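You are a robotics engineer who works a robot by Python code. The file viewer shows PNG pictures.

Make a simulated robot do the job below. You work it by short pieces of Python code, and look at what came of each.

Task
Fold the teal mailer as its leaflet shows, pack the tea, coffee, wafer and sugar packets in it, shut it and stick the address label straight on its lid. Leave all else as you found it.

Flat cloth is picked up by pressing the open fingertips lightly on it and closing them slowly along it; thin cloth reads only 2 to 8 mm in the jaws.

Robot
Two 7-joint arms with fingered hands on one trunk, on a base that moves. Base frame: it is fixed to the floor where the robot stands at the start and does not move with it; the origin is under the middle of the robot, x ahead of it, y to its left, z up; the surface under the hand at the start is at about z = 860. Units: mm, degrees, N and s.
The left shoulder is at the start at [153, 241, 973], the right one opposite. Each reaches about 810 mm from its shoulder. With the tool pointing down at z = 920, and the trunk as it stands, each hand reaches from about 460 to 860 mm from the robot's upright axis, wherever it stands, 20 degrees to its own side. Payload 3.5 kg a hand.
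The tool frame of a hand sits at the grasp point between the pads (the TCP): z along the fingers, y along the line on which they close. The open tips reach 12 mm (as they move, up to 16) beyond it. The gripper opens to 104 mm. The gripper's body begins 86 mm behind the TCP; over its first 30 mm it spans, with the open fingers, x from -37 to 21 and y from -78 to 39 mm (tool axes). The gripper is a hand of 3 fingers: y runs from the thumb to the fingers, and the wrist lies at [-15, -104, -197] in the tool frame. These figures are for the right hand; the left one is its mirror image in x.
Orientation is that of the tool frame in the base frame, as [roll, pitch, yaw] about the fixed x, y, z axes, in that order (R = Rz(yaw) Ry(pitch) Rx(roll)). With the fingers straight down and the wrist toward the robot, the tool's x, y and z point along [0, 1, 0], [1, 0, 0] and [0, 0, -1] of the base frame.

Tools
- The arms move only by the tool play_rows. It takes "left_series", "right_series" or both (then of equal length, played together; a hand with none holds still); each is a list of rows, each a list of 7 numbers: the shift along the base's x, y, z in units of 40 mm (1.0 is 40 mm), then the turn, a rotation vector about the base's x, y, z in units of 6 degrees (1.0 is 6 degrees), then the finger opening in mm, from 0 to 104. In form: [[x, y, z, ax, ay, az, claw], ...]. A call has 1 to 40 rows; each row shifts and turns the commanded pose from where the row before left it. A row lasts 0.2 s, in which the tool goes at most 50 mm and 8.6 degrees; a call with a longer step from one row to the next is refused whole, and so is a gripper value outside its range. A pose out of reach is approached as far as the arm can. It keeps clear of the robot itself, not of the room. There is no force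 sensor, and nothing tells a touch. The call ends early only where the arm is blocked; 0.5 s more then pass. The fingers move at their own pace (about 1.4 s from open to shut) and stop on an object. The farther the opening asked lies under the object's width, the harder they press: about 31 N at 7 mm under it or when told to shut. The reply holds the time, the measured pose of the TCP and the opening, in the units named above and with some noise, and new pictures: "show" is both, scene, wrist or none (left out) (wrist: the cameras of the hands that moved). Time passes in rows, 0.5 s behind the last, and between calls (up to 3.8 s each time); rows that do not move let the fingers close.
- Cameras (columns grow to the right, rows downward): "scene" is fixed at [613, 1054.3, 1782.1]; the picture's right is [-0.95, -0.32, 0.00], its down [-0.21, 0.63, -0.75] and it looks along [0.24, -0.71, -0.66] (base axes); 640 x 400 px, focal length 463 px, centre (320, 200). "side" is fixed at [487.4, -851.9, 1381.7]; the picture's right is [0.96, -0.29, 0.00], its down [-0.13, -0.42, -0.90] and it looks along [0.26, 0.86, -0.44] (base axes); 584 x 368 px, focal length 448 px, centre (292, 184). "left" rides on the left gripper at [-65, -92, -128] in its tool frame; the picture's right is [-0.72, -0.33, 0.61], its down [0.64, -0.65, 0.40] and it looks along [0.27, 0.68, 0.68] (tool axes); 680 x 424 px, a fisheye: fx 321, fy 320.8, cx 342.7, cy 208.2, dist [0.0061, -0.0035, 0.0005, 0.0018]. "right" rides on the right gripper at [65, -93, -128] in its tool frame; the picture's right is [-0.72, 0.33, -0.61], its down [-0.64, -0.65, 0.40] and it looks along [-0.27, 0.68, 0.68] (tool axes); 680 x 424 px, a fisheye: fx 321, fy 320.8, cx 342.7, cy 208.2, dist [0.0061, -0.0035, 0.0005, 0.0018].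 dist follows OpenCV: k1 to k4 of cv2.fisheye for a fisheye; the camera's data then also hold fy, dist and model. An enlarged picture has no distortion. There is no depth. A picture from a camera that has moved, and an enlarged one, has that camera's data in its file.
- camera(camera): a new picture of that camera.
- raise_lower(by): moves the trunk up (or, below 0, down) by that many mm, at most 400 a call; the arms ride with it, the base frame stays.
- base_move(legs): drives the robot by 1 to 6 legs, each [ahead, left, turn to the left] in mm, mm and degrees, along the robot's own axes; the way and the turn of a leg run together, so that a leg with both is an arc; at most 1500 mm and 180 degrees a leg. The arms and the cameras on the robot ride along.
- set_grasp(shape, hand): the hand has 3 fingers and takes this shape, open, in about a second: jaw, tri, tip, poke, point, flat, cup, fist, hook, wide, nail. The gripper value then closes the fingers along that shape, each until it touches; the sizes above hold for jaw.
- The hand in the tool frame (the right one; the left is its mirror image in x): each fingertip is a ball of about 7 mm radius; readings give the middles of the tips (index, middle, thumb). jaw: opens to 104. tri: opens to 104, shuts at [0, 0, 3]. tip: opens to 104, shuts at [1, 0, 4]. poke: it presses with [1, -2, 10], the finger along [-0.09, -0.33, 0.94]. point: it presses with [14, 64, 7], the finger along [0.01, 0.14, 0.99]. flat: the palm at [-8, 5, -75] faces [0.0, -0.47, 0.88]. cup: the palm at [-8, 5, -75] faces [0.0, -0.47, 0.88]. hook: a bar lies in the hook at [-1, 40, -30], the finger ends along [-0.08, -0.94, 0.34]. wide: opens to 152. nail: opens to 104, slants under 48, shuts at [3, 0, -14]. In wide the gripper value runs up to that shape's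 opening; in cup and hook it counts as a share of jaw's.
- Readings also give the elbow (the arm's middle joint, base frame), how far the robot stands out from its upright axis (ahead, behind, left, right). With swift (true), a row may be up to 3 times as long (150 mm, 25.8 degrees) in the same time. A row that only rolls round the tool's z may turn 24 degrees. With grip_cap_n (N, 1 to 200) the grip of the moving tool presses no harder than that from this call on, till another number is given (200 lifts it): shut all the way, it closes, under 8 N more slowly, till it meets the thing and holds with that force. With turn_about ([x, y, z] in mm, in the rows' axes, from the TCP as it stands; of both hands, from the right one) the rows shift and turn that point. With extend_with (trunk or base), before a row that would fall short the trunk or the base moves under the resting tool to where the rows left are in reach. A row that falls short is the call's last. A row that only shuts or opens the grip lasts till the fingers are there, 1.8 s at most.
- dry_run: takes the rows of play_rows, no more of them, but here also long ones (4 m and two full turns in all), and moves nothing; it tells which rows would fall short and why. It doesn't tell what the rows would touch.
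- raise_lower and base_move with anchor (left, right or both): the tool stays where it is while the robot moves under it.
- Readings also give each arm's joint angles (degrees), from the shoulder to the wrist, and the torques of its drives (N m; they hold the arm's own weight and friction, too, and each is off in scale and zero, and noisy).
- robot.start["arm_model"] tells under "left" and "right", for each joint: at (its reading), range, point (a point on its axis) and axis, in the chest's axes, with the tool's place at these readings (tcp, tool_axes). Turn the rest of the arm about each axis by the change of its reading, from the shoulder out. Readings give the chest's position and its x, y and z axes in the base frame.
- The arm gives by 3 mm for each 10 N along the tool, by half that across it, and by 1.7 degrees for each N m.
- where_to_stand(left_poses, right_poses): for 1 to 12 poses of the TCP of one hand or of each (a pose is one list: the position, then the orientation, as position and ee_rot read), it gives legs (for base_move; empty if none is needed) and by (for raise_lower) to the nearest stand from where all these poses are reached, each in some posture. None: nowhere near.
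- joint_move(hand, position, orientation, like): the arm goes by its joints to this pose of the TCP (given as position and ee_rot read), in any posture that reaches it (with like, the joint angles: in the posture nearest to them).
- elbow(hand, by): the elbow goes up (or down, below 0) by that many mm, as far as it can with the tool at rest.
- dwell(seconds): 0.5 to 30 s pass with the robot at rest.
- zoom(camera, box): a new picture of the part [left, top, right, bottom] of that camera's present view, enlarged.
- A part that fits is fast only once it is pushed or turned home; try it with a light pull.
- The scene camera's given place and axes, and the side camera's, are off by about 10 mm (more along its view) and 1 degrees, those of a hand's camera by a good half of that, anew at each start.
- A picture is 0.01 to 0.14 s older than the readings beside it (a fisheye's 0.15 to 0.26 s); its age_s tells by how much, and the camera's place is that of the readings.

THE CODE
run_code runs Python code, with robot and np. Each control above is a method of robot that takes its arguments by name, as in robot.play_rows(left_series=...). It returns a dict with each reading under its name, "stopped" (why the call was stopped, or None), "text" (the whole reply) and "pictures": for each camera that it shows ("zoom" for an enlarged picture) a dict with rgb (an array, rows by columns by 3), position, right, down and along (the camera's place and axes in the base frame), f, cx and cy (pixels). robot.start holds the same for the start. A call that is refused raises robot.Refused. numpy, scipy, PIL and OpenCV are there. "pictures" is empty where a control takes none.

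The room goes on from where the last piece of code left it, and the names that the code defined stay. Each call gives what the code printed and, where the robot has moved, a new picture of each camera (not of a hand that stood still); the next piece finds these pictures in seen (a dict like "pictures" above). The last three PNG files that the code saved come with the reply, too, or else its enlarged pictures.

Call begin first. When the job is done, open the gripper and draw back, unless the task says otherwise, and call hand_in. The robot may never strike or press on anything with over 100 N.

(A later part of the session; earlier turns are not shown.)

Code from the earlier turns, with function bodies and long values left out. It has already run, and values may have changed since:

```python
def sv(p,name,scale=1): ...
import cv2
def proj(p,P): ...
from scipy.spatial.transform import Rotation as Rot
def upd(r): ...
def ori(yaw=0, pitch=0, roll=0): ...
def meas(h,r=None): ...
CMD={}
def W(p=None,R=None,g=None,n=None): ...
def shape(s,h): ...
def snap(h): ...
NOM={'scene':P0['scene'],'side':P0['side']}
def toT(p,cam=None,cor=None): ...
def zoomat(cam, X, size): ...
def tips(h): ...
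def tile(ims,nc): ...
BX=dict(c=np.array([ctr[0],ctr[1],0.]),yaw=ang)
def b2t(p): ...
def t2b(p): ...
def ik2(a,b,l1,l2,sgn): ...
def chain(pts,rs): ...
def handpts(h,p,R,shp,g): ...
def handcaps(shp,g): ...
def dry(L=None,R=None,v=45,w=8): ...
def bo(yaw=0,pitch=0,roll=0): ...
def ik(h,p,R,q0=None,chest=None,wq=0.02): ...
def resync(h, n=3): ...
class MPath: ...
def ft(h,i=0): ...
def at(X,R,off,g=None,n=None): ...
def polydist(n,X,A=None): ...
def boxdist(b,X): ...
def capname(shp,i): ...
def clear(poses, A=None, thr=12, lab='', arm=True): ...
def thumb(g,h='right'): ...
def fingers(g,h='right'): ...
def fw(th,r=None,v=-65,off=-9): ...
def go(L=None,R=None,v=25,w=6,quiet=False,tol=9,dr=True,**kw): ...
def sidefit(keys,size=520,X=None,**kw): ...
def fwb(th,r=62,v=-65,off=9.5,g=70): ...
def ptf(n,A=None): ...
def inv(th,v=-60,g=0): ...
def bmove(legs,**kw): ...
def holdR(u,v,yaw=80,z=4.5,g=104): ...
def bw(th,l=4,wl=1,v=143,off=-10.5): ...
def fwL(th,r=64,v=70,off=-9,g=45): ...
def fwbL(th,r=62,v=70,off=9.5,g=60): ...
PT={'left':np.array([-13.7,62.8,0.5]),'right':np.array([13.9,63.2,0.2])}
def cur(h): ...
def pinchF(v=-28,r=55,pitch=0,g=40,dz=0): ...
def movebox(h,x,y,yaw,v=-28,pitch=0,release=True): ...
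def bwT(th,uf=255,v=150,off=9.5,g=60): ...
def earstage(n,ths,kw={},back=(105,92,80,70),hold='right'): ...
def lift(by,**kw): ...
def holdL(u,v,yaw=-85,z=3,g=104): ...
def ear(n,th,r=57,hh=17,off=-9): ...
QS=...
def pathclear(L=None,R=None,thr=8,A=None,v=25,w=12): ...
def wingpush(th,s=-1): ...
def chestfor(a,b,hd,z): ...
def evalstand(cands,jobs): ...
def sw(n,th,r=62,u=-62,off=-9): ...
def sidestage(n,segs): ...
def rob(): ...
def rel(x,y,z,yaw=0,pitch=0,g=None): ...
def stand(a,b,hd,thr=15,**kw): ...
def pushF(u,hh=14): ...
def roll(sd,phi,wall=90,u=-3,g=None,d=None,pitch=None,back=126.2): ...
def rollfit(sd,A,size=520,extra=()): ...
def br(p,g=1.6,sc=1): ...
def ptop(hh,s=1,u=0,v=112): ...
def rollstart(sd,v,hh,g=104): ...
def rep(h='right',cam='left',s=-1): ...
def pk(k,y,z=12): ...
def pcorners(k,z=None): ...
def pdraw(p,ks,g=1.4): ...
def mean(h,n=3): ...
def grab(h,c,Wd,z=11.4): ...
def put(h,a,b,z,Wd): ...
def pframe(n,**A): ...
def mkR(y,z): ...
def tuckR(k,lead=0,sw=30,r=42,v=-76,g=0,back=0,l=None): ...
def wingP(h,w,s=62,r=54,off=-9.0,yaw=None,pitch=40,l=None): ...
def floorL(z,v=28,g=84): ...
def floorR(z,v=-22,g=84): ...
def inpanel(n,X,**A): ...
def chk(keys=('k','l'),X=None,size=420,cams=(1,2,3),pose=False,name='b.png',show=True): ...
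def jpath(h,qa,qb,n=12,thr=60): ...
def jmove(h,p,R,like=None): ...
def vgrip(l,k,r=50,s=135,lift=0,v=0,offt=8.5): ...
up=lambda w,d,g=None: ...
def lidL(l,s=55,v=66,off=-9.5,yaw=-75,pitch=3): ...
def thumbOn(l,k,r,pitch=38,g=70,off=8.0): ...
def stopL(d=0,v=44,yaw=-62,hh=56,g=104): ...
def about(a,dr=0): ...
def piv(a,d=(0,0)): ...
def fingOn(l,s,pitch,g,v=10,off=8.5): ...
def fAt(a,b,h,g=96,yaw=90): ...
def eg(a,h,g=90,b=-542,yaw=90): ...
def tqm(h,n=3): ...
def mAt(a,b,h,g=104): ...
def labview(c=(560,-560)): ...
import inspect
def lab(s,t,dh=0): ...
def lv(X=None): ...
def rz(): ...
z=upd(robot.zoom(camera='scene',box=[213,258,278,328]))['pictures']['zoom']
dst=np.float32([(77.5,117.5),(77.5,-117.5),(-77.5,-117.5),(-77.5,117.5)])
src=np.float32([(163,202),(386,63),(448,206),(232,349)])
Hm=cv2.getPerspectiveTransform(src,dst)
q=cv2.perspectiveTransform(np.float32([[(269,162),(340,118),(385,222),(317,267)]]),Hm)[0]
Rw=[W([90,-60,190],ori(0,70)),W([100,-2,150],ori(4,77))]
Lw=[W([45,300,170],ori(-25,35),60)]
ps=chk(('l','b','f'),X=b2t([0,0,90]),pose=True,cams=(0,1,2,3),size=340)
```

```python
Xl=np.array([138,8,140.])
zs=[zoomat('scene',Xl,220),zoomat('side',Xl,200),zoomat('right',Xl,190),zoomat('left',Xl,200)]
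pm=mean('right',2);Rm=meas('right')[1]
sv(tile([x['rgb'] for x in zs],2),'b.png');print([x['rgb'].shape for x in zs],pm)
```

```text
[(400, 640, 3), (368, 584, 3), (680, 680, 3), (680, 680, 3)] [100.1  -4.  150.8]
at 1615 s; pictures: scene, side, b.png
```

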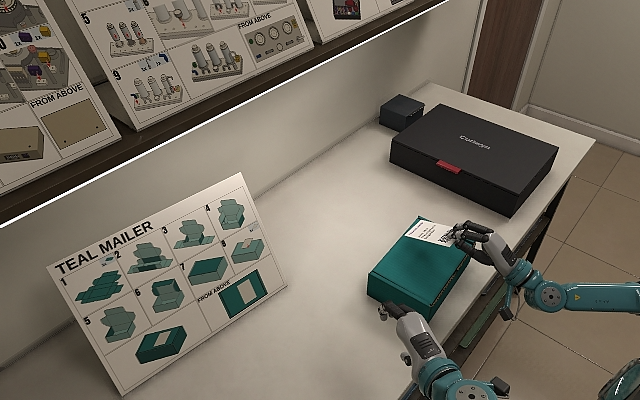

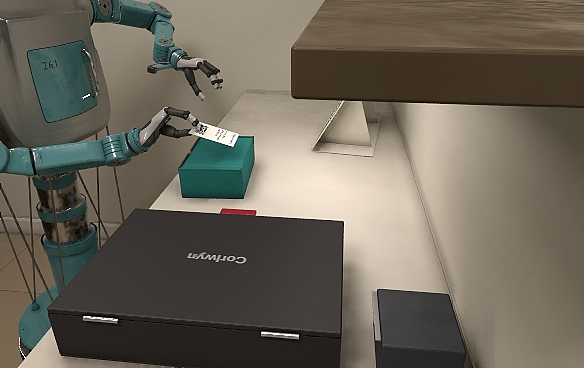

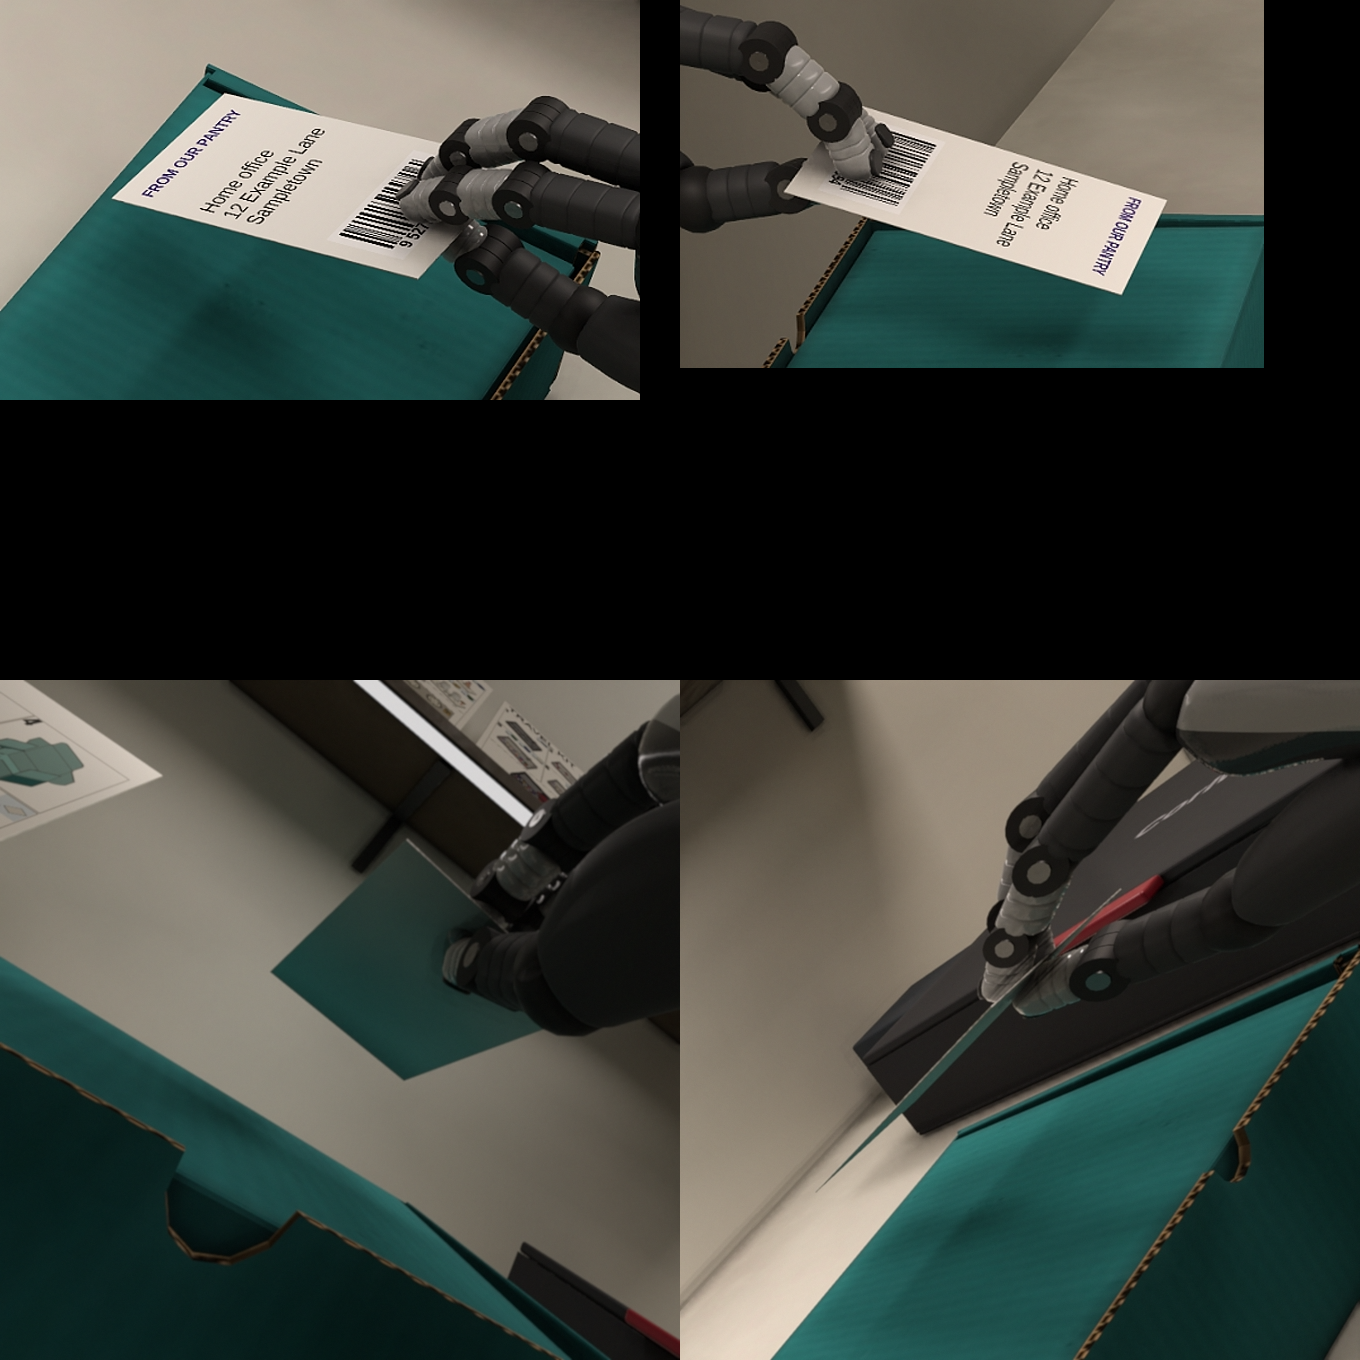

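```python
from scipy.optimize import least_squares
CN={'fl':[56.3,37.8,0],'fr':[56.3,-37.8,0],'nl':[-56.3,37.8,0],'nr':[-56.3,-37.8,0]}
def fitlab(zs,obs,x0=None,off=3.0):
    # pose + a small shift per camera (its mounting error)
    n=len(zs)
    def res(x):
        R=Rot.from_euler('xyz',x[3:6],degrees=True);r=[]
        for i,(z,o) in enumerate(zip(zs,obs)):
            d=np.linalg.norm(z['position']-x[:3]);sc=d/z['f']
            for k,px in o.items(): r+=list(((proj(z,x[:3]+R.apply(CN[k]))-px)*sc+x[6+2*i:8+2*i])/0.4)
        return np.r_[r,x[6:]/off]
    s=least_squares(res,np.r_[[138,8,140,0,13,4] if x0 is None else x0,np.zeros(2*n)])
    print('label',s.x[:6].round(1),'cam shifts',s.x[6:].round(1),'rms',np.sqrt(np.mean((s.fun[:-2*n]*0.4)**2)).round(2));return s.x[:3],Rot.from_euler('xyz',s.x[3:6],degrees=True)
obs=[dict(fl=(112,199),fr=(224,93),nl=(419,279)),dict(fl=(486,200),fr=(442,295),nr=(104,191)),dict(nl=(408,159),fl=(271,292),fr=(405,400)),dict(fl=(136,513),nl=(441,208))]
c,Rl=fitlab(zs,obs)
fitlab(zs[:2],obs[:2])
LH=(Rm.inv().apply(c-pm),Rm.inv()*Rl);print(LH[0],LH[1].as_matrix().round(3))
print([Rl.inv().apply(t-c).round(1) for t in tips('right')])
print({k:t2b(c+Rl.apply(v)).round(1) for k,v in CN.items()})
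```

```text
label [ 95.1  -5.4 150.1   1.5  14.    4.4] cam shifts [-47.8 -12.4  50.6  12.4 -27.6  10.5 -30.3  19.7] rms 6.66
label [142.4  -0.7 140.1   4.2  16.7   2.7] cam shifts [-1.3  0.9  1.7  0.7] rms 0.2
[-1.1 -1.7 -4.8] [[ 0.  1. -0.]
 [-0.  0.  1.]
 [ 1. -0.  0.]]
[array([7.9, 6.9, 7. ]), array([ 7.2, -9.3,  7. ]), array([ 5.7,  0.2, -2.6])]
{'fl': array([  4.1,   5.8, 137.5]), 'fr': array([  4.1, -69.8, 135.5]), 'nl': array([-105.1,    5.1,  164.8]), 'nr': array([-105.1,  -70.5,  162.8])}
at 1615 s; pictures: none, as the robot has not moved
```

```python
c,Rl=fitlab(zs[:2],obs[:2])
for z,o in zip(zs,obs):
    print(z['position'].round(),z['f'],z.get('cx'),z.get('cy'),z.get('model'),{k:(proj(z,c+Rl.apply(CN[k])).round(),o[k]) for k in o})
```

```text
label [142.4  -0.7 140.1   4.2  16.7   2.7] cam shifts [-1.3  0.9  1.7  0.7] rms 0.2
[-159.  729.  894.] 3138.6 -459.7 -40.7 None {'fl': (array([116., 197.]), (112, 199)), 'fr': (array([228.,  90.]), (224, 93)), 'nl': (array([422., 276.]), (419, 279))}
[  459. -1046.   525.] 3399.3 887.4 578.4 None {'fl': (array([481., 198.]), (486, 200)), 'fr': (array([436., 292.]), (442, 295)), 'nr': (array([100., 190.]), (104, 191))}
[-37.  48.  95.] 512.6 493.2 175.9 None {'nl': (array([425., 171.]), (408, 159)), 'fl': (array([282., 299.]), (271, 292)), 'fr': (array([417., 408.]), (405, 400))}
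[-116.  298.  228.] 769.9 -239.9 746.6 None {'fl': (array([137., 509.]), (136, 513)), 'nl': (array([317., 325.]), (441, 208))}
at 1615 s; pictures: none, as the robot has not moved
```

```python
obs[3]=dict(fl=(136,513),nr=(441,208))
fit([ps[2],ps[3]],keys=('l','b','f'),pose=True);BXs=dict(c=BX['c'].copy(),yaw=BX['yaw'])
c,Rl=fitlab(zs[:2],obs[:2]);print('fixed cams: label in box',t2b(c).round(1),Rl.as_euler('xyz',degrees=True)[2]-BX['yaw'])
fit([ps[0],ps[1]],keys=('l','b','f'),pose=True);BXw=dict(c=BX['c'].copy(),yaw=BX['yaw'])
c2,Rl2=fitlab(zs[2:],obs[2:],off=1.5);print('hand cams: label in box',t2b(c2).round(1),Rl2.as_euler('xyz',degrees=True)[2]-BX['yaw'])
print([Rl2.inv().apply(t-c2).round(1) for t in tips('right')])
print(BXs,BXw)
```

```text
fit {'x': 145.5, 'y': 24.3, 'yaw': 3.9, 'l': 85.5, 'b': 94.4, 'f': 88.3} med 0.47 [141, 204]
label [142.4  -0.7 140.1   4.2  16.7   2.7] cam shifts [-1.3  0.9  1.7  0.7] rms 0.2
fixed cams: label in box [ -4.8 -24.8 140.1] -1.273674926336477
fit {'x': 142.7, 'y': 31.0, 'yaw': 4.1, 'l': 82.0, 'b': 95.9, 'f': 89.0} med 0.81 [290, 96]
label [142.3   2.8 140.6   3.9  16.8   2.3] cam shifts [-2.1 -0.9  1.8 -0.5] rms 0.23
hand cams: label in box [ -2.4 -28.1 140.6] -1.8365462580407645
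[array([-40.9,   0.9,   2.9]), array([-41. , -15.3,   3.6]), array([-42.4,  -6.4,  -6.5])]
{'c': array([145.5,  24.3,   0. ]), 'yaw': np.float64(3.9335183888808434)} {'c': array([142.7,  31. ,   0. ]), 'yaw': np.float64(4.11713964769288)}
at 1615 s; pictures: none, as the robot has not moved
```

```python
BX['c']=np.array([143.9,29.4,0]);BX['yaw']=4.05   # robot frame, compromise of both fits
c=c2.copy();Rl=Rot.from_euler('xyz',[4.0,16.75,2.5],degrees=True)
LH=(Rm.inv().apply(c-pm),Rm.inv()*Rl)
def labW(tilt,hfar,du=0,dv=0,dyaw=0,g=None,n=None):
    R=Rot.from_euler('xyz',[0,tilt,BX['yaw']+dyaw],degrees=True)
    far=b2t([56.3+du,-19.5+dv,hfar]);cc=far-R.apply([56.3,0,0]);Rh=R*LH[1].inv()
    return W(cc-Rh.apply(LH[0]),Rh,g,n)
for tilt in (10,12,14,16,18,20):
    w=labW(tilt,81);QS.clear();print(tilt,w['p'].round(1),end=' ');clear({'right':(w['p'],w['R'],'jaw',0)},thr=14)
X,r,idx=handpts('right',np.zeros(3),Rot.identity(),'jaw',0)
for i in np.unique(idx): print(capname('jaw',i),X[idx==i][0].round(),X[idx==i][-1].round(),r[idx==i][0])
```

```text
10 [103.3   1.8  96.3]  R-f:T1=2,T2=-10,T3=8 | R-l:I3=9,M3=11,T1=1,T2=-11,T3=-7 | R-k:T1=-2,T2=-9,T3=10
12 [103.9   1.9  99.7]  R-f:T1=2,T2=-6,T3=10 | R-l:I3=13,M3=14,T1=-1,T2=-10,T3=-3 | R-k:T1=-1,T2=-9,T3=11
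14 [104.6   1.9 103.1]  R-f:T1=3,T2=-1,T3=13 | R-l:T1=-1,T2=-6,T3=1 | R-k:T1=-1,T2=-6,T3=13
16 [105.4   2.  106.5]  R-f:T1=5,T2=4 | R-l:T1=0,T2=-1,T3=5 | R-k:T1=0,T2=-1
18 [106.4   2.  109.8]  R-f:T1=8,T2=8 | R-l:T1=3,T2=3,T3=9 | R-k:T1=3,T2=3
20 [107.5   2.1 113.2]  R-f:T1=12,T2=13 | R-l:T1=6,T2=8,T3=13 | R-k:T1=6,T2=8
I1 [ 14.  26. -85.] [ 10.  27. -28.] 10.0
I2 [ 10.  27. -28.] [ 7. 14. -2.] 9.0
I3 [ 7. 14. -2.] [6. 6. 4.] 7.5
M1 [-14.  26. -85.] [-12.  27. -28.] 10.0
M2 [-12.  27. -28.] [-11.  14.  -2.] 9.0
M3 [-11.  14.  -2.] [-11.   6.   4.] 7.5
T1 [  6. -27. -94.] [  2. -26. -51.] 15.0
T2 [  2. -26. -51.] [  0. -13. -18.] 10.0
T3 [  0. -13. -18.] [ 0. -6.  2.] 7.5
pa [ -21.  -65. -125.] [ -18.  -20. -106.] 21.0
pa [ -18.  -20. -106.] [-18.  18. -85.] 17.0
pa [   1.  -65. -125.] [   4.  -20. -106.] 21.0
pa [   4.  -20. -106.] [  4.  18. -85.] 17.0
wr [ -15.  -90. -160.] [ -15. -104. -197.] 40.0
cam [  30.  -95. -150.] [  65.  -93. -134.] 20.0
at 1615 s; pictures: none, as the robot has not moved
```

```python
go(R=[labW(18,105),labW(18,88)],v=5,w=2)
pm=mean('right',2);Rm=meas('right')[1];print(pm-CMD['right'][0])
Xl=b2t([0,-19.5,100.])
zs=[zoomat('scene',Xl,230),zoomat('side',Xl,220),zoomat('right',Xl,190),zoomat('left',Xl,220)]
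sv(tile([x['rgb'] for x in zs],2),'b.png')
cc=pm+Rm.apply(LH[0]);RR=Rm*LH[1]
for z in zs: print({k:proj(z,cc+RR.apply(v)).round() for k,v in CN.items()})
```

```text
L [ 45.4 298.8 169.9] ypr [-24.7  34.8   0.1] gap 60.4 jaw | err [ 0.4 -1.2 -0.1] 0.4deg | q [  7  81 -36 142 -19 -44  90]
R [106.5   2.8 118.9] ypr [ 6.8 75.7 -3.6] gap 0.0 jaw | err [0.1 0.7 2.1] 0.3deg | q [  24   16  -57   82 -112  -43  130]
[0.3 0.7 2.2]
{'fl': array([118., 214.]), 'fr': array([222.,  93.]), 'nl': array([414., 285.]), 'nr': array([512., 153.])}
{'fl': array([459., 174.]), 'fr': array([429., 250.]), 'nl': array([175.,  84.]), 'nr': array([128., 156.])}
{'fl': array([277., 263.]), 'fr': array([412., 371.]), 'nl': array([414., 130.]), 'nr': array([599., 300.])}
{'fl': array([126., 488.]), 'fr': array([202., 397.]), 'nl': array([295., 344.]), 'nr': array([389., 227.])}
at 1617 s; pictures: scene, right, side, b.png
```

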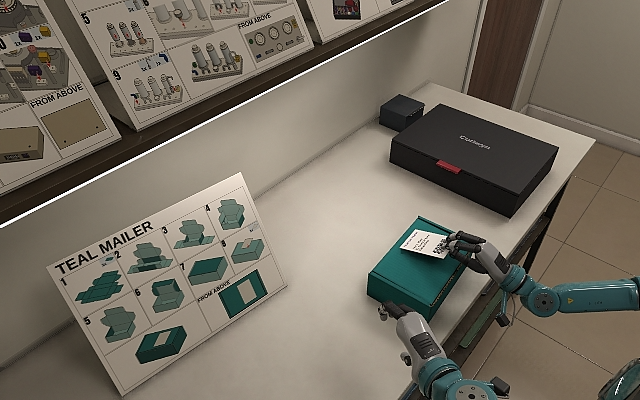

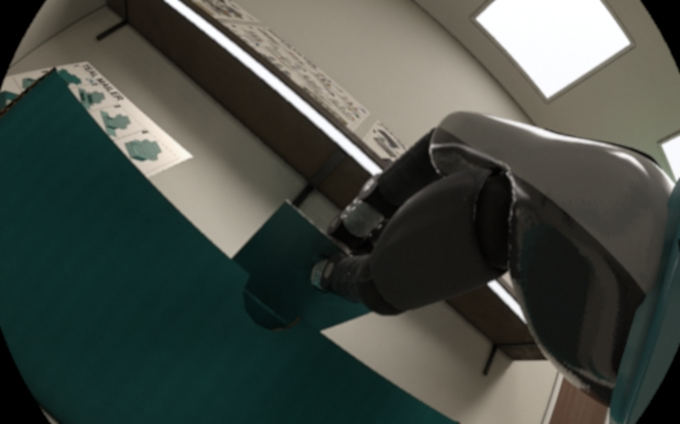

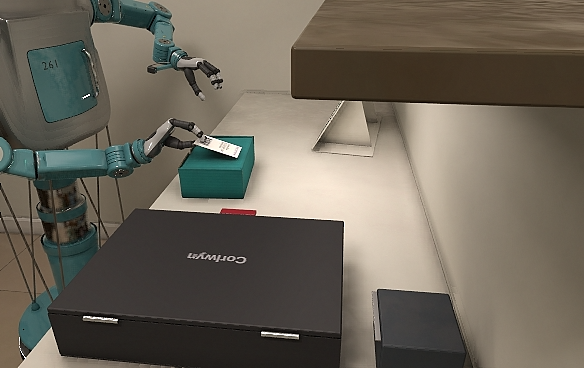

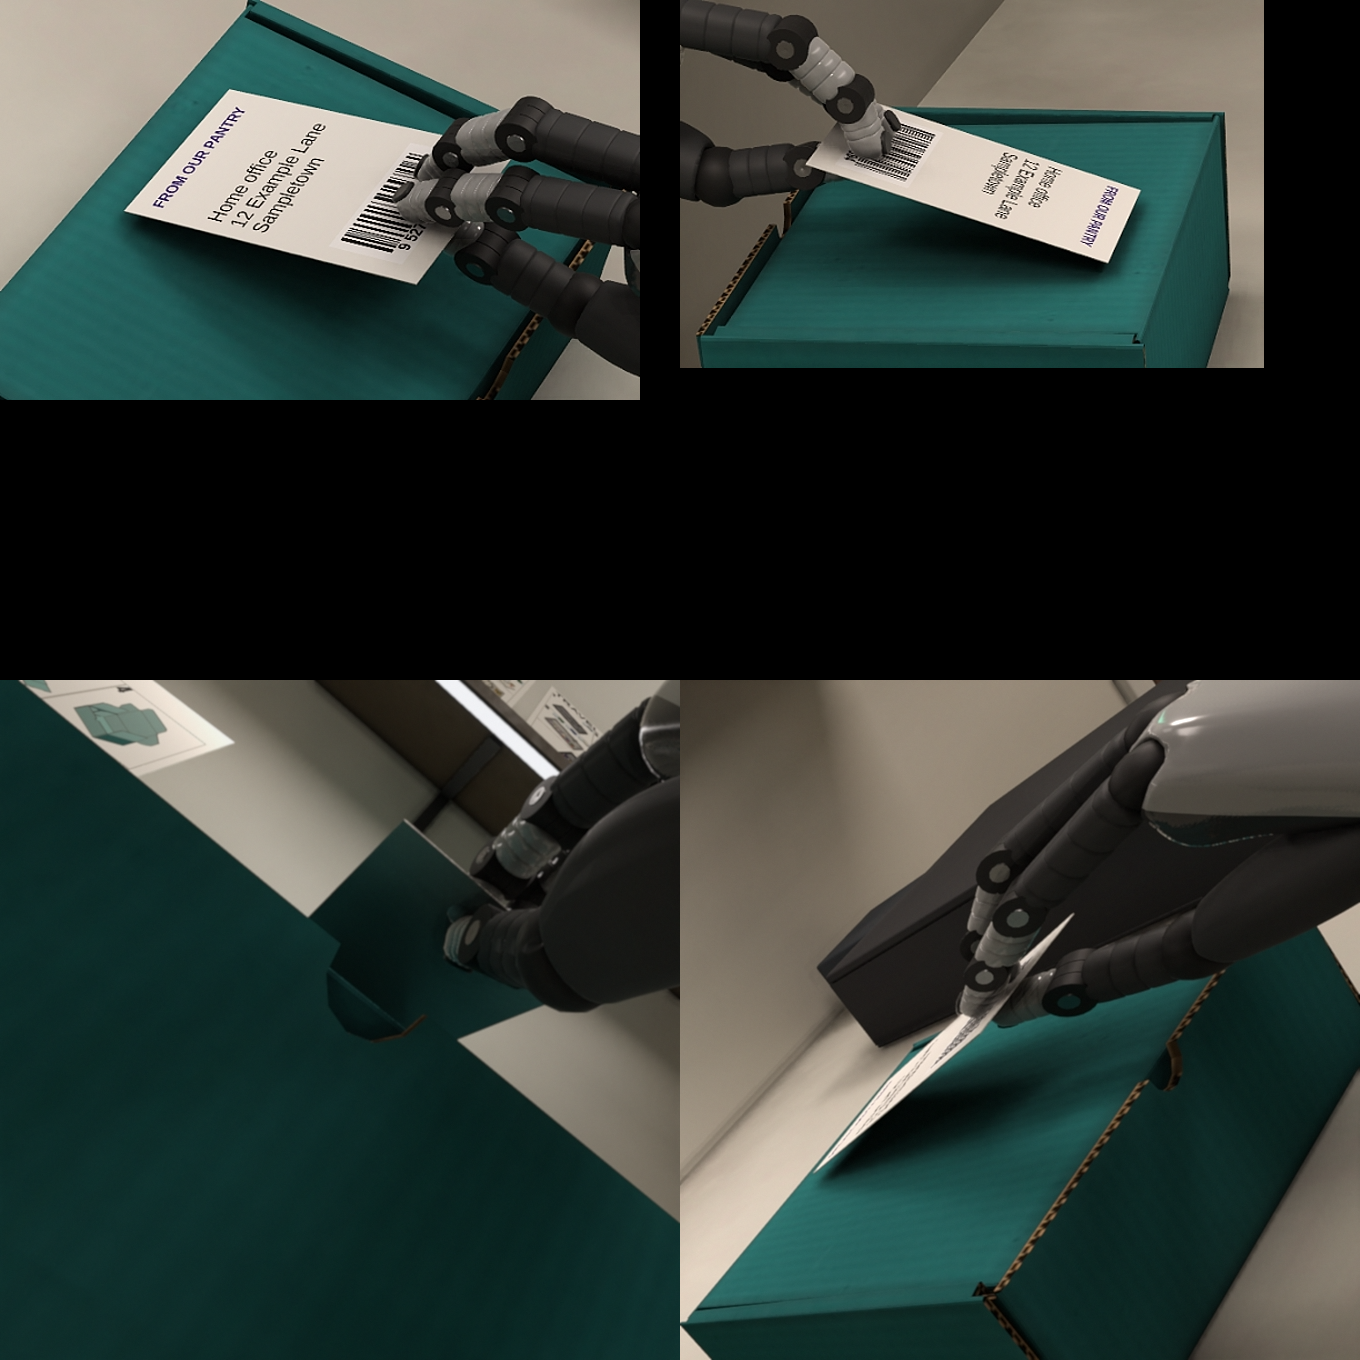

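```python
obs=[dict(fl=(124,212),fr=(231,89),nl=(416,284)),dict(fl=(460,189),fr=(429,264),nr=(126,165)),dict(nl=(406,140)),dict(fl=(134,493),nr=(394,233))]
c,Rl=fitlab(zs[:2],obs[:2],x0=[145,5,105,0,18,4])
def inbox(X,B): return Rot.from_euler('z',-B['yaw'],degrees=True).apply(np.array(X)-B['c'])
print({k:inbox(c+Rl.apply(v),BXs).round(1) for k,v in CN.items()})
zz=[zoomat('scene',b2t([0,0,80]),380),zoomat('side',b2t([0,0,80]),300)]
sv(np.vstack([cv2.resize(zz[0]['rgb'],None,fx=2,fy=2,interpolation=cv2.INTER_CUBIC),np.pad(cv2.resize(zz[1]['rgb'],None,fx=2,fy=2,interpolation=cv2.INTER_CUBIC),((0,0),(0,112),(0,0)))]),'b.png')
```

```text
label [149.3   5.4 104.8  -0.9  18.2   3.2] cam shifts [ 0.3  0.7  0.3 -0.1] rms 0.23
{'fl': array([56.4, 17.9, 86.6]), 'fr': array([ 55.7, -57.7,  87.7]), 'nl': array([-50.6,  19.4, 121.8]), 'nr': array([-51.2, -56.2, 123. ])}
at 1617 s; pictures: b.png
```

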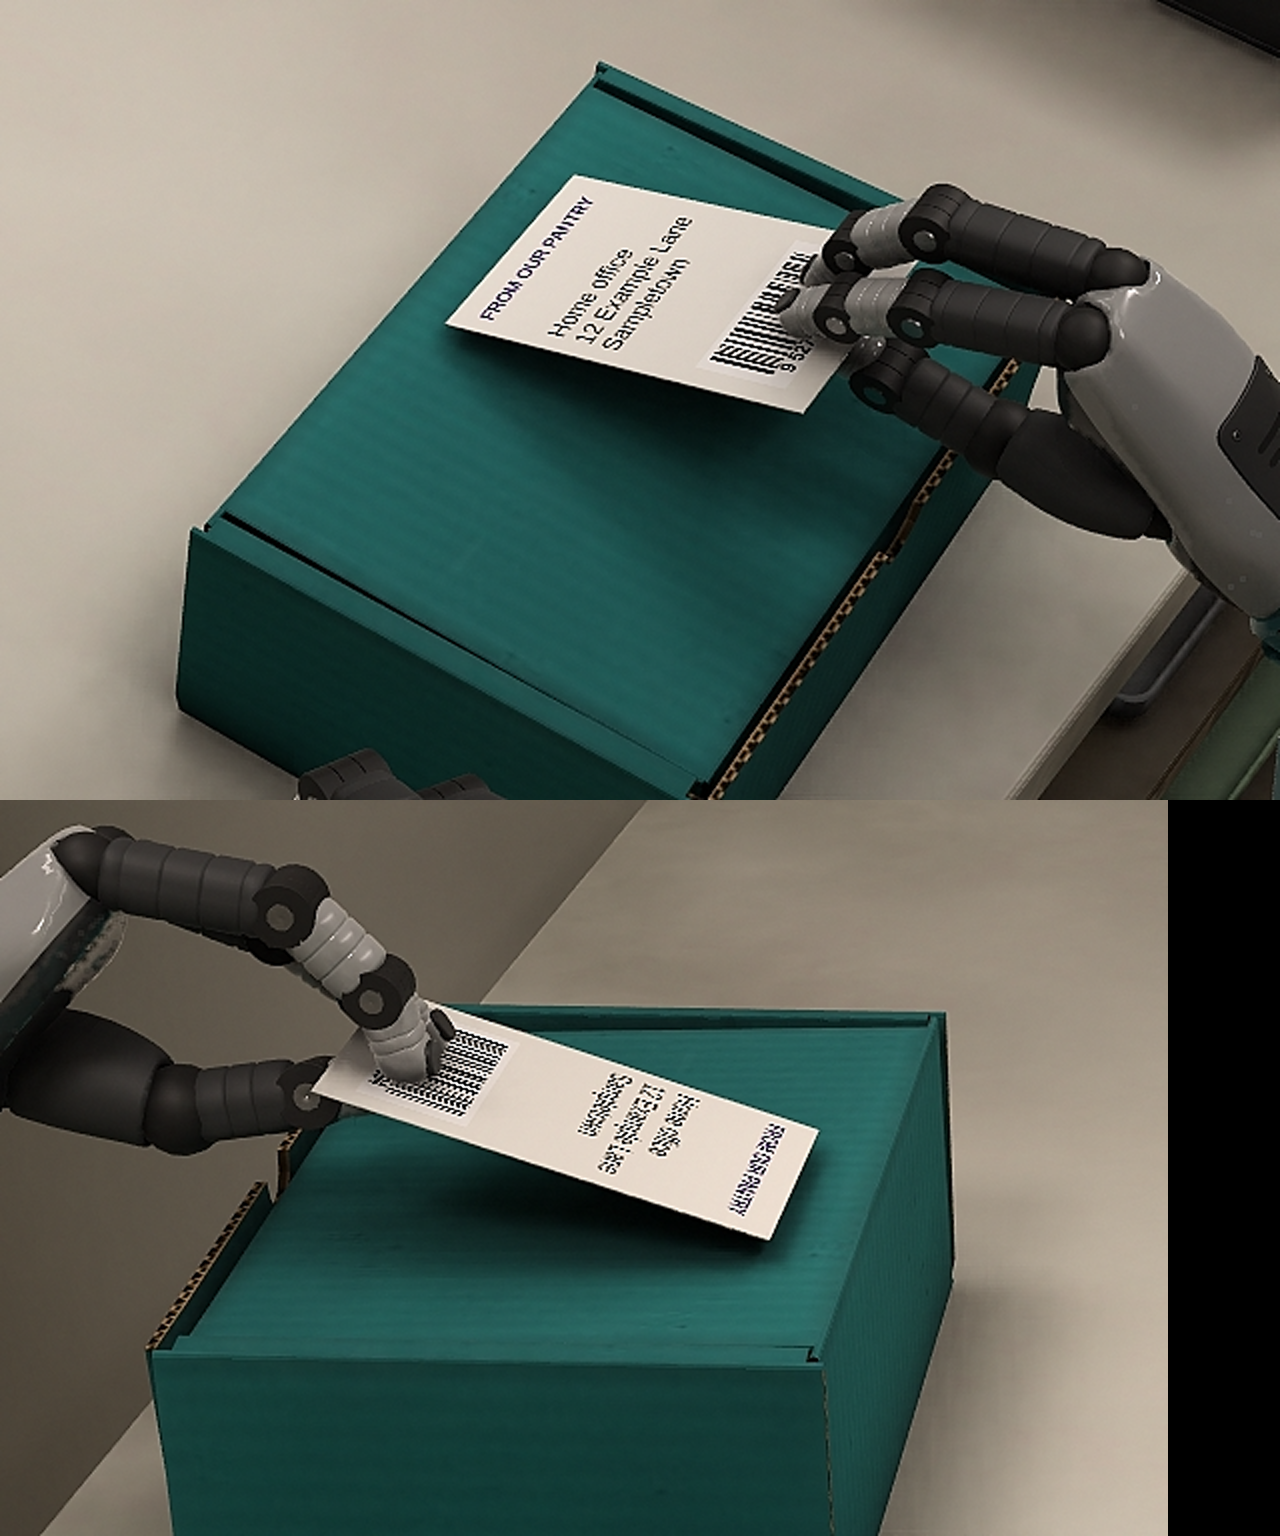

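```python
print(PT)
Lw=[W([130,230,220],ori(-45,22))]
pathclear(L=Lw,thr=25)
go(L=Lw,v=14,w=4)
shape('poke','left');print(tips('left'),meas('left')[1].inv().apply(tips('left')-meas('left')[0]))
RL=ori(-58,19)
PK=np.array([-1,-2,10.])
def pk(u,v,h,R=None): return at(b2t([u,v,h]),RL if R is None else R,PK)
pathclear(L=[pk(47,-19.5,150),pk(47,-19.5,84)],thr=25)
```

```text
{'left': array([-13.7,  62.8,   0.5]), 'right': array([13.9, 63.2,  0.2])}
0 L IK e=0 q=[17, 79, -38, 139, -4, -39, 77]
L [128.7 228.5 223.2] ypr [-45.1  22.3   0.2] gap 60.4 jaw | err [-1.3 -1.5  3.2] 0.4deg | q [ 55  64 -52 118  58 -42  21]
R [106.7   2.8 119. ] ypr [ 6.8 75.7 -3.6] gap 0.0 jaw | err [0.3 0.8 2.2] 0.3deg | q [  24   16  -57   82 -112  -43  130]
[[130.8 223.9 221. ]
 [121.6 249.1 264. ]
 [111.4 230.2 259.8]] [[ -1.6   3.8   3.8]
 [  9.8  -2.9 -45.2]
 [-10.7   1.3 -39. ]]
11 L-l:I3=24
12 L-b:I2=25,I3=16 | L-l:I2=15,I3=2,T2=19,T3=21
at 1621 s; pictures: scene, left, side
```

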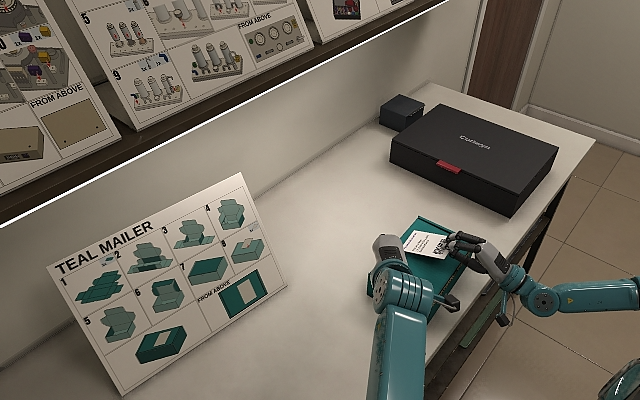

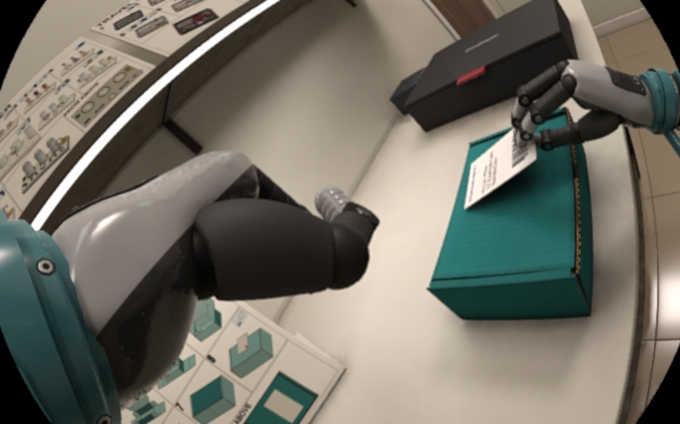

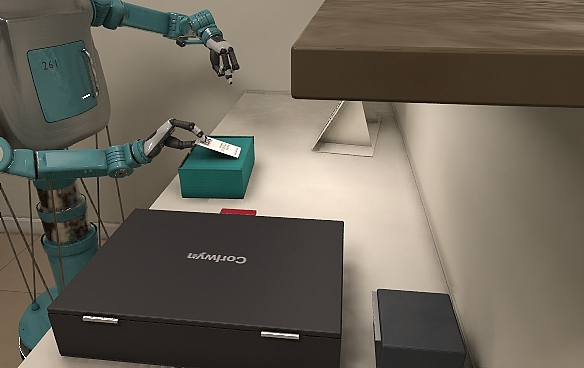

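```python
PK=np.array([-1.6,3.8,3.8])
def labW(tilt,hfar,du=0,dv=0,dyaw=0.7,droll=0.9,g=None,n=None):
    R=Rot.from_euler('xyz',[droll,tilt,BX['yaw']+dyaw],degrees=True)
    far=b2t([56.3+du,-19.5+dv,hfar]);cc=far-R.apply([56.3,0,0]);Rh=R*LH[1].inv()
    return W(cc-Rh.apply(LH[0]),Rh,g,n)
go(L=[pk(47,10,185),pk(47,-19.5,135)],R=[labW(18,84,du=0.3,dv=0.3)],v=12,w=4)
pm=mean('right',2);Rm=meas('right')[1];print(pm-CMD['right'][0],t2b(tips('left')[0]))
def lv2():
    Xl=b2t([0,-19.5,95.])
    zs=[zoomat('scene',Xl,260),zoomat('side',Xl,220),zoomat('left',b2t([-10,-19.5,90]),230),toT(snap('left'))]
    sv(tile([x['rgb'] for x in zs],2),'b.png');return zs
zs=lv2()
```

```text
L [190.8  16.1 139.3] ypr [-57.8  19.3  -0.1] gap 0.1 poke | err [-0.1 -2.1  1.9] 0.4deg | q [ 65  21 -64  74  61 -39  -1]
R [108.7  -0.2 113.5] ypr [ 6.8 75.8 -2.9] gap 0.0 jaw | err [ 1.9 -1.5  0.7] 0.4deg | q [  24   16  -57   81 -113  -44  132]
[ 1.9 -1.6  0.7] [ 44.4 -18.2 136.2]
at 1627 s; pictures: scene, right, left, side, b.png
```

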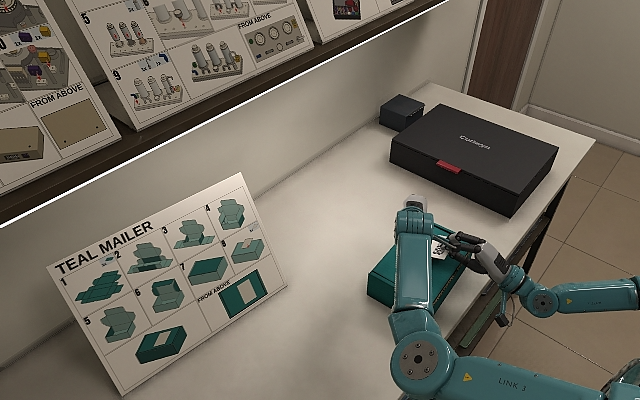

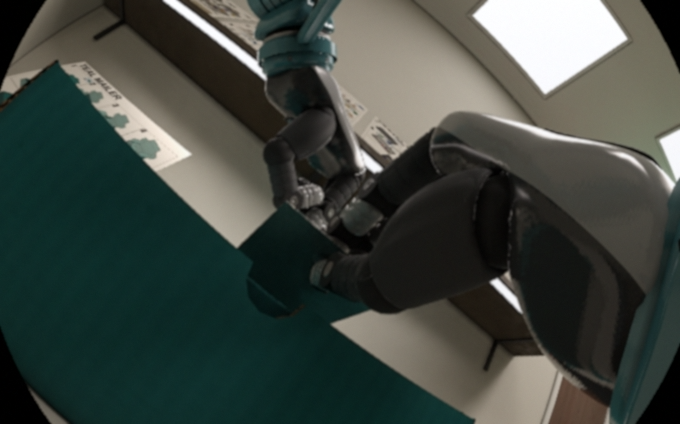

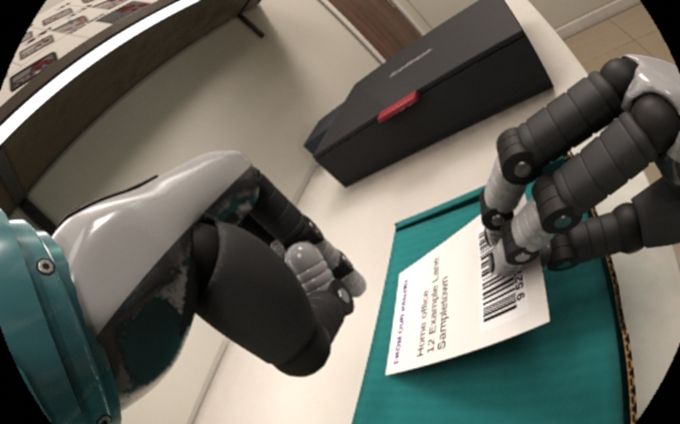

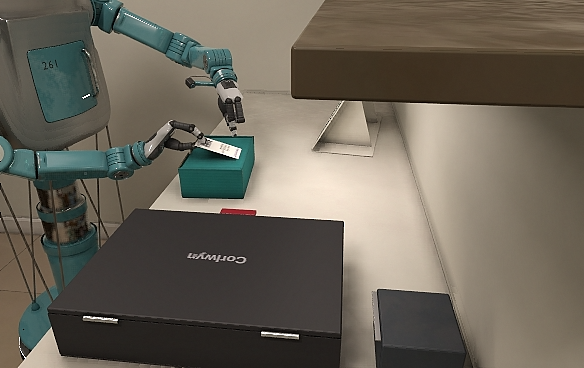

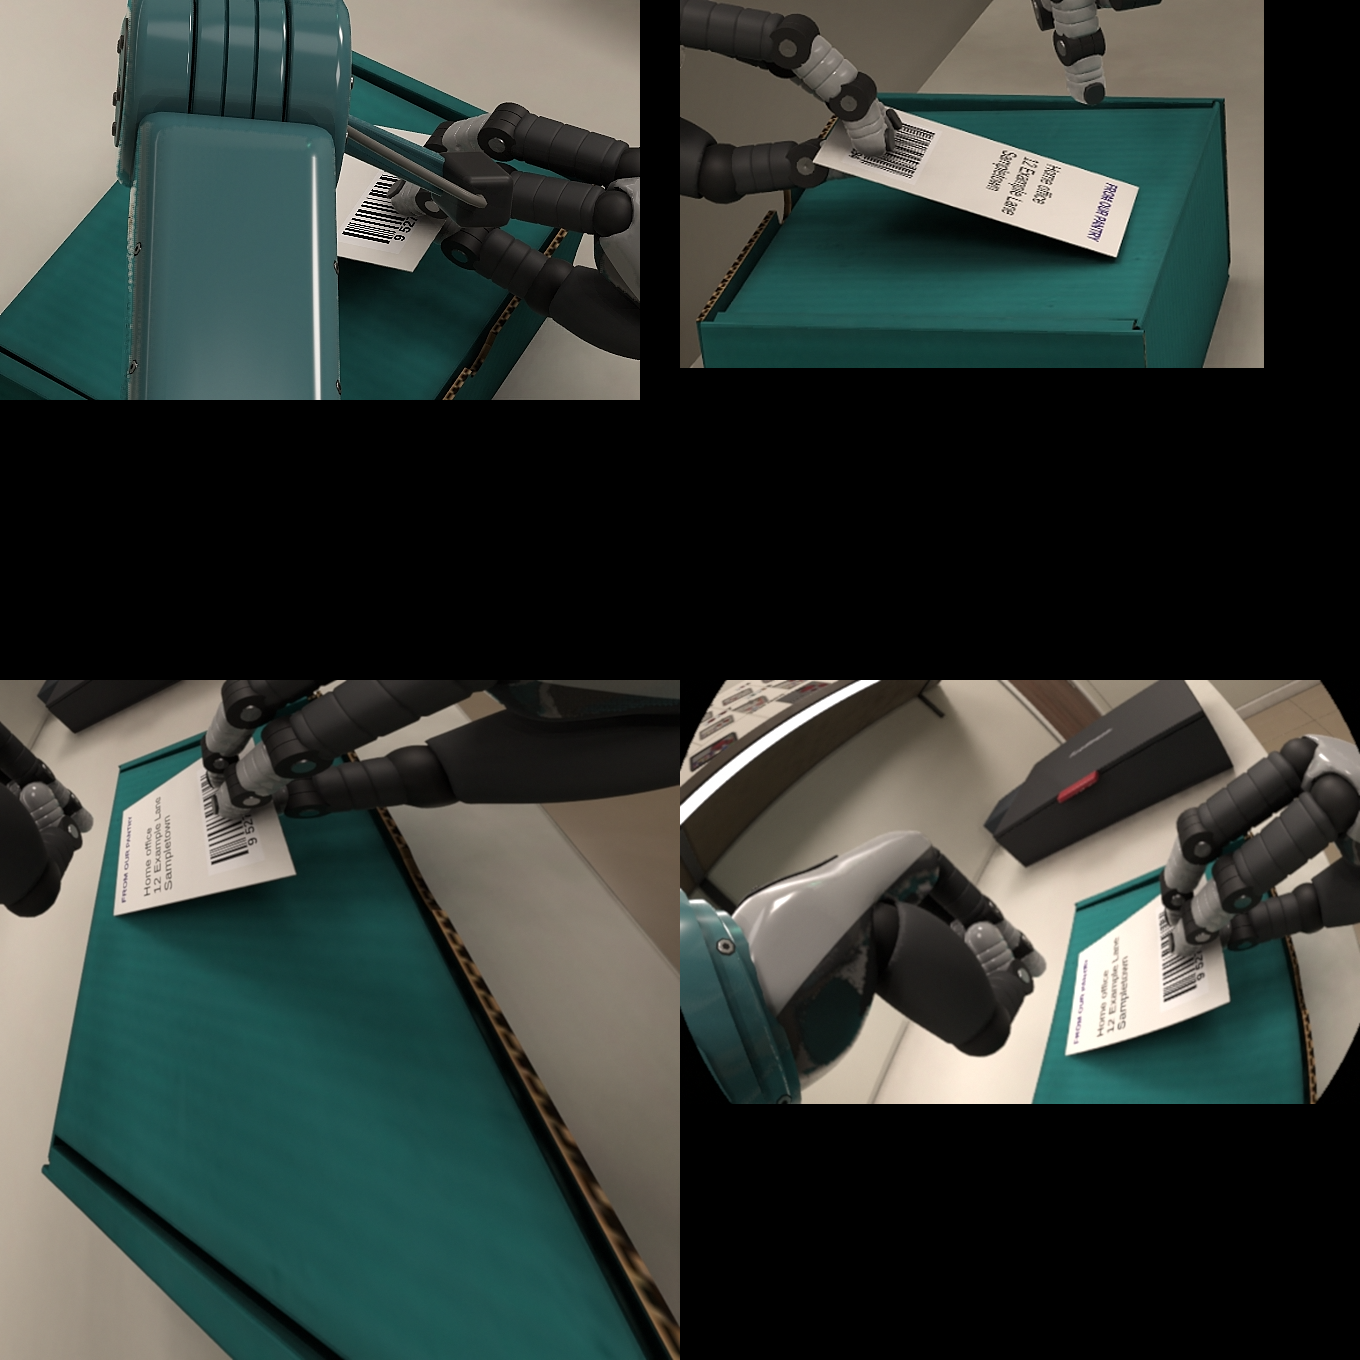

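```python
PK=meas('left')[1].inv().apply(tips('left')[0]-meas('left')[0]);print(PK,CMD['left'][2])
go(R=[labW(18,80.5,du=-1.2,dv=1.8)],v=1.5,w=1)
pm=mean('right',2);Rm=meas('right')[1];print(pm-CMD['right'][0])
cc=pm+Rm.apply(LH[0]);RR=Rm*LH[1];print({k:t2b(cc+RR.apply(v)).round(1) for k,v in CN.items()})
zs=lv2()
def orthob(p,ur,vr,h,s=4,B=None):
    B=BX if B is None else B
    U,V=np.meshgrid(np.arange(ur[1],ur[0],-1/s),np.arange(vr[1],vr[0],-1/s),indexing='ij')
    H=np.full_like(U,h) if np.isscalar(h) else np.interp(U,[-75,75],h)
    P=Rot.from_euler('z',B['yaw'],degrees=True).apply(np.stack([U,V,H],-1).reshape(-1,3)).reshape(U.shape+(3,))+B['c']
    uv=proj(p,P).astype(np.float32);im=cv2.remap(p['rgb'],uv[...,0],uv[...,1],cv2.INTER_CUBIC).copy();ov=im.copy()
    for u in range(-80,81,20):
        r=int(round((ur[1]-u)*s));cv2.line(ov,(0,r),(im.shape[1],r),(255,255,0),1)
    for v in range(-120,121,20):
        c_=int(round((vr[1]-v)*s));cv2.line(ov,(c_,0),(c_,im.shape[0]),(255,255,0),1)
    im=cv2.addWeighted(im,.75,ov,.25,0)
    for u in range(-80,81,20): cv2.putText(im,str(u),(2,int((ur[1]-u)*s)-2),0,.45,(255,0,0),1)
    for v in range(-120,121,20): cv2.putText(im,str(v),(int((vr[1]-v)*s)+2,12),0,.45,(255,0,0),1)
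    return im
zl=zoomat('left',b2t([40,-10,80]),200)
sv(np.vstack([orthob(zl,(-90,90),(-130,130),81),orthob(zs[2],(-90,90),(-130,130),81)]),'a.png')
```

```text
[-2.4 -0.1  3.3] 104.0
L [191.   16.5 139.3] ypr [-57.8  19.2  -0.1] gap 0.1 poke | err [ 0.  -1.8  1.9] 0.3deg | q [ 65  21 -64  74  60 -39  -1]
R [103.9   2.2 112.4] ypr [ 6.7 75.9 -2.9] gap 0.0 jaw | err [-1.3 -0.4  3.1] 0.5deg | q [  24   16  -58   80 -113  -45  132]
[-1.3 -0.5  2.9]
{'fl': array([53.8, 19.5, 84.7]), 'fr': array([ 54.1, -56.1,  83.4]), 'nl': array([-53.5,  18.5, 118.8]), 'nr': array([-53.2, -57.1, 117.5])}
at 1629 s; pictures: scene, right, side, b.png, a.png
```

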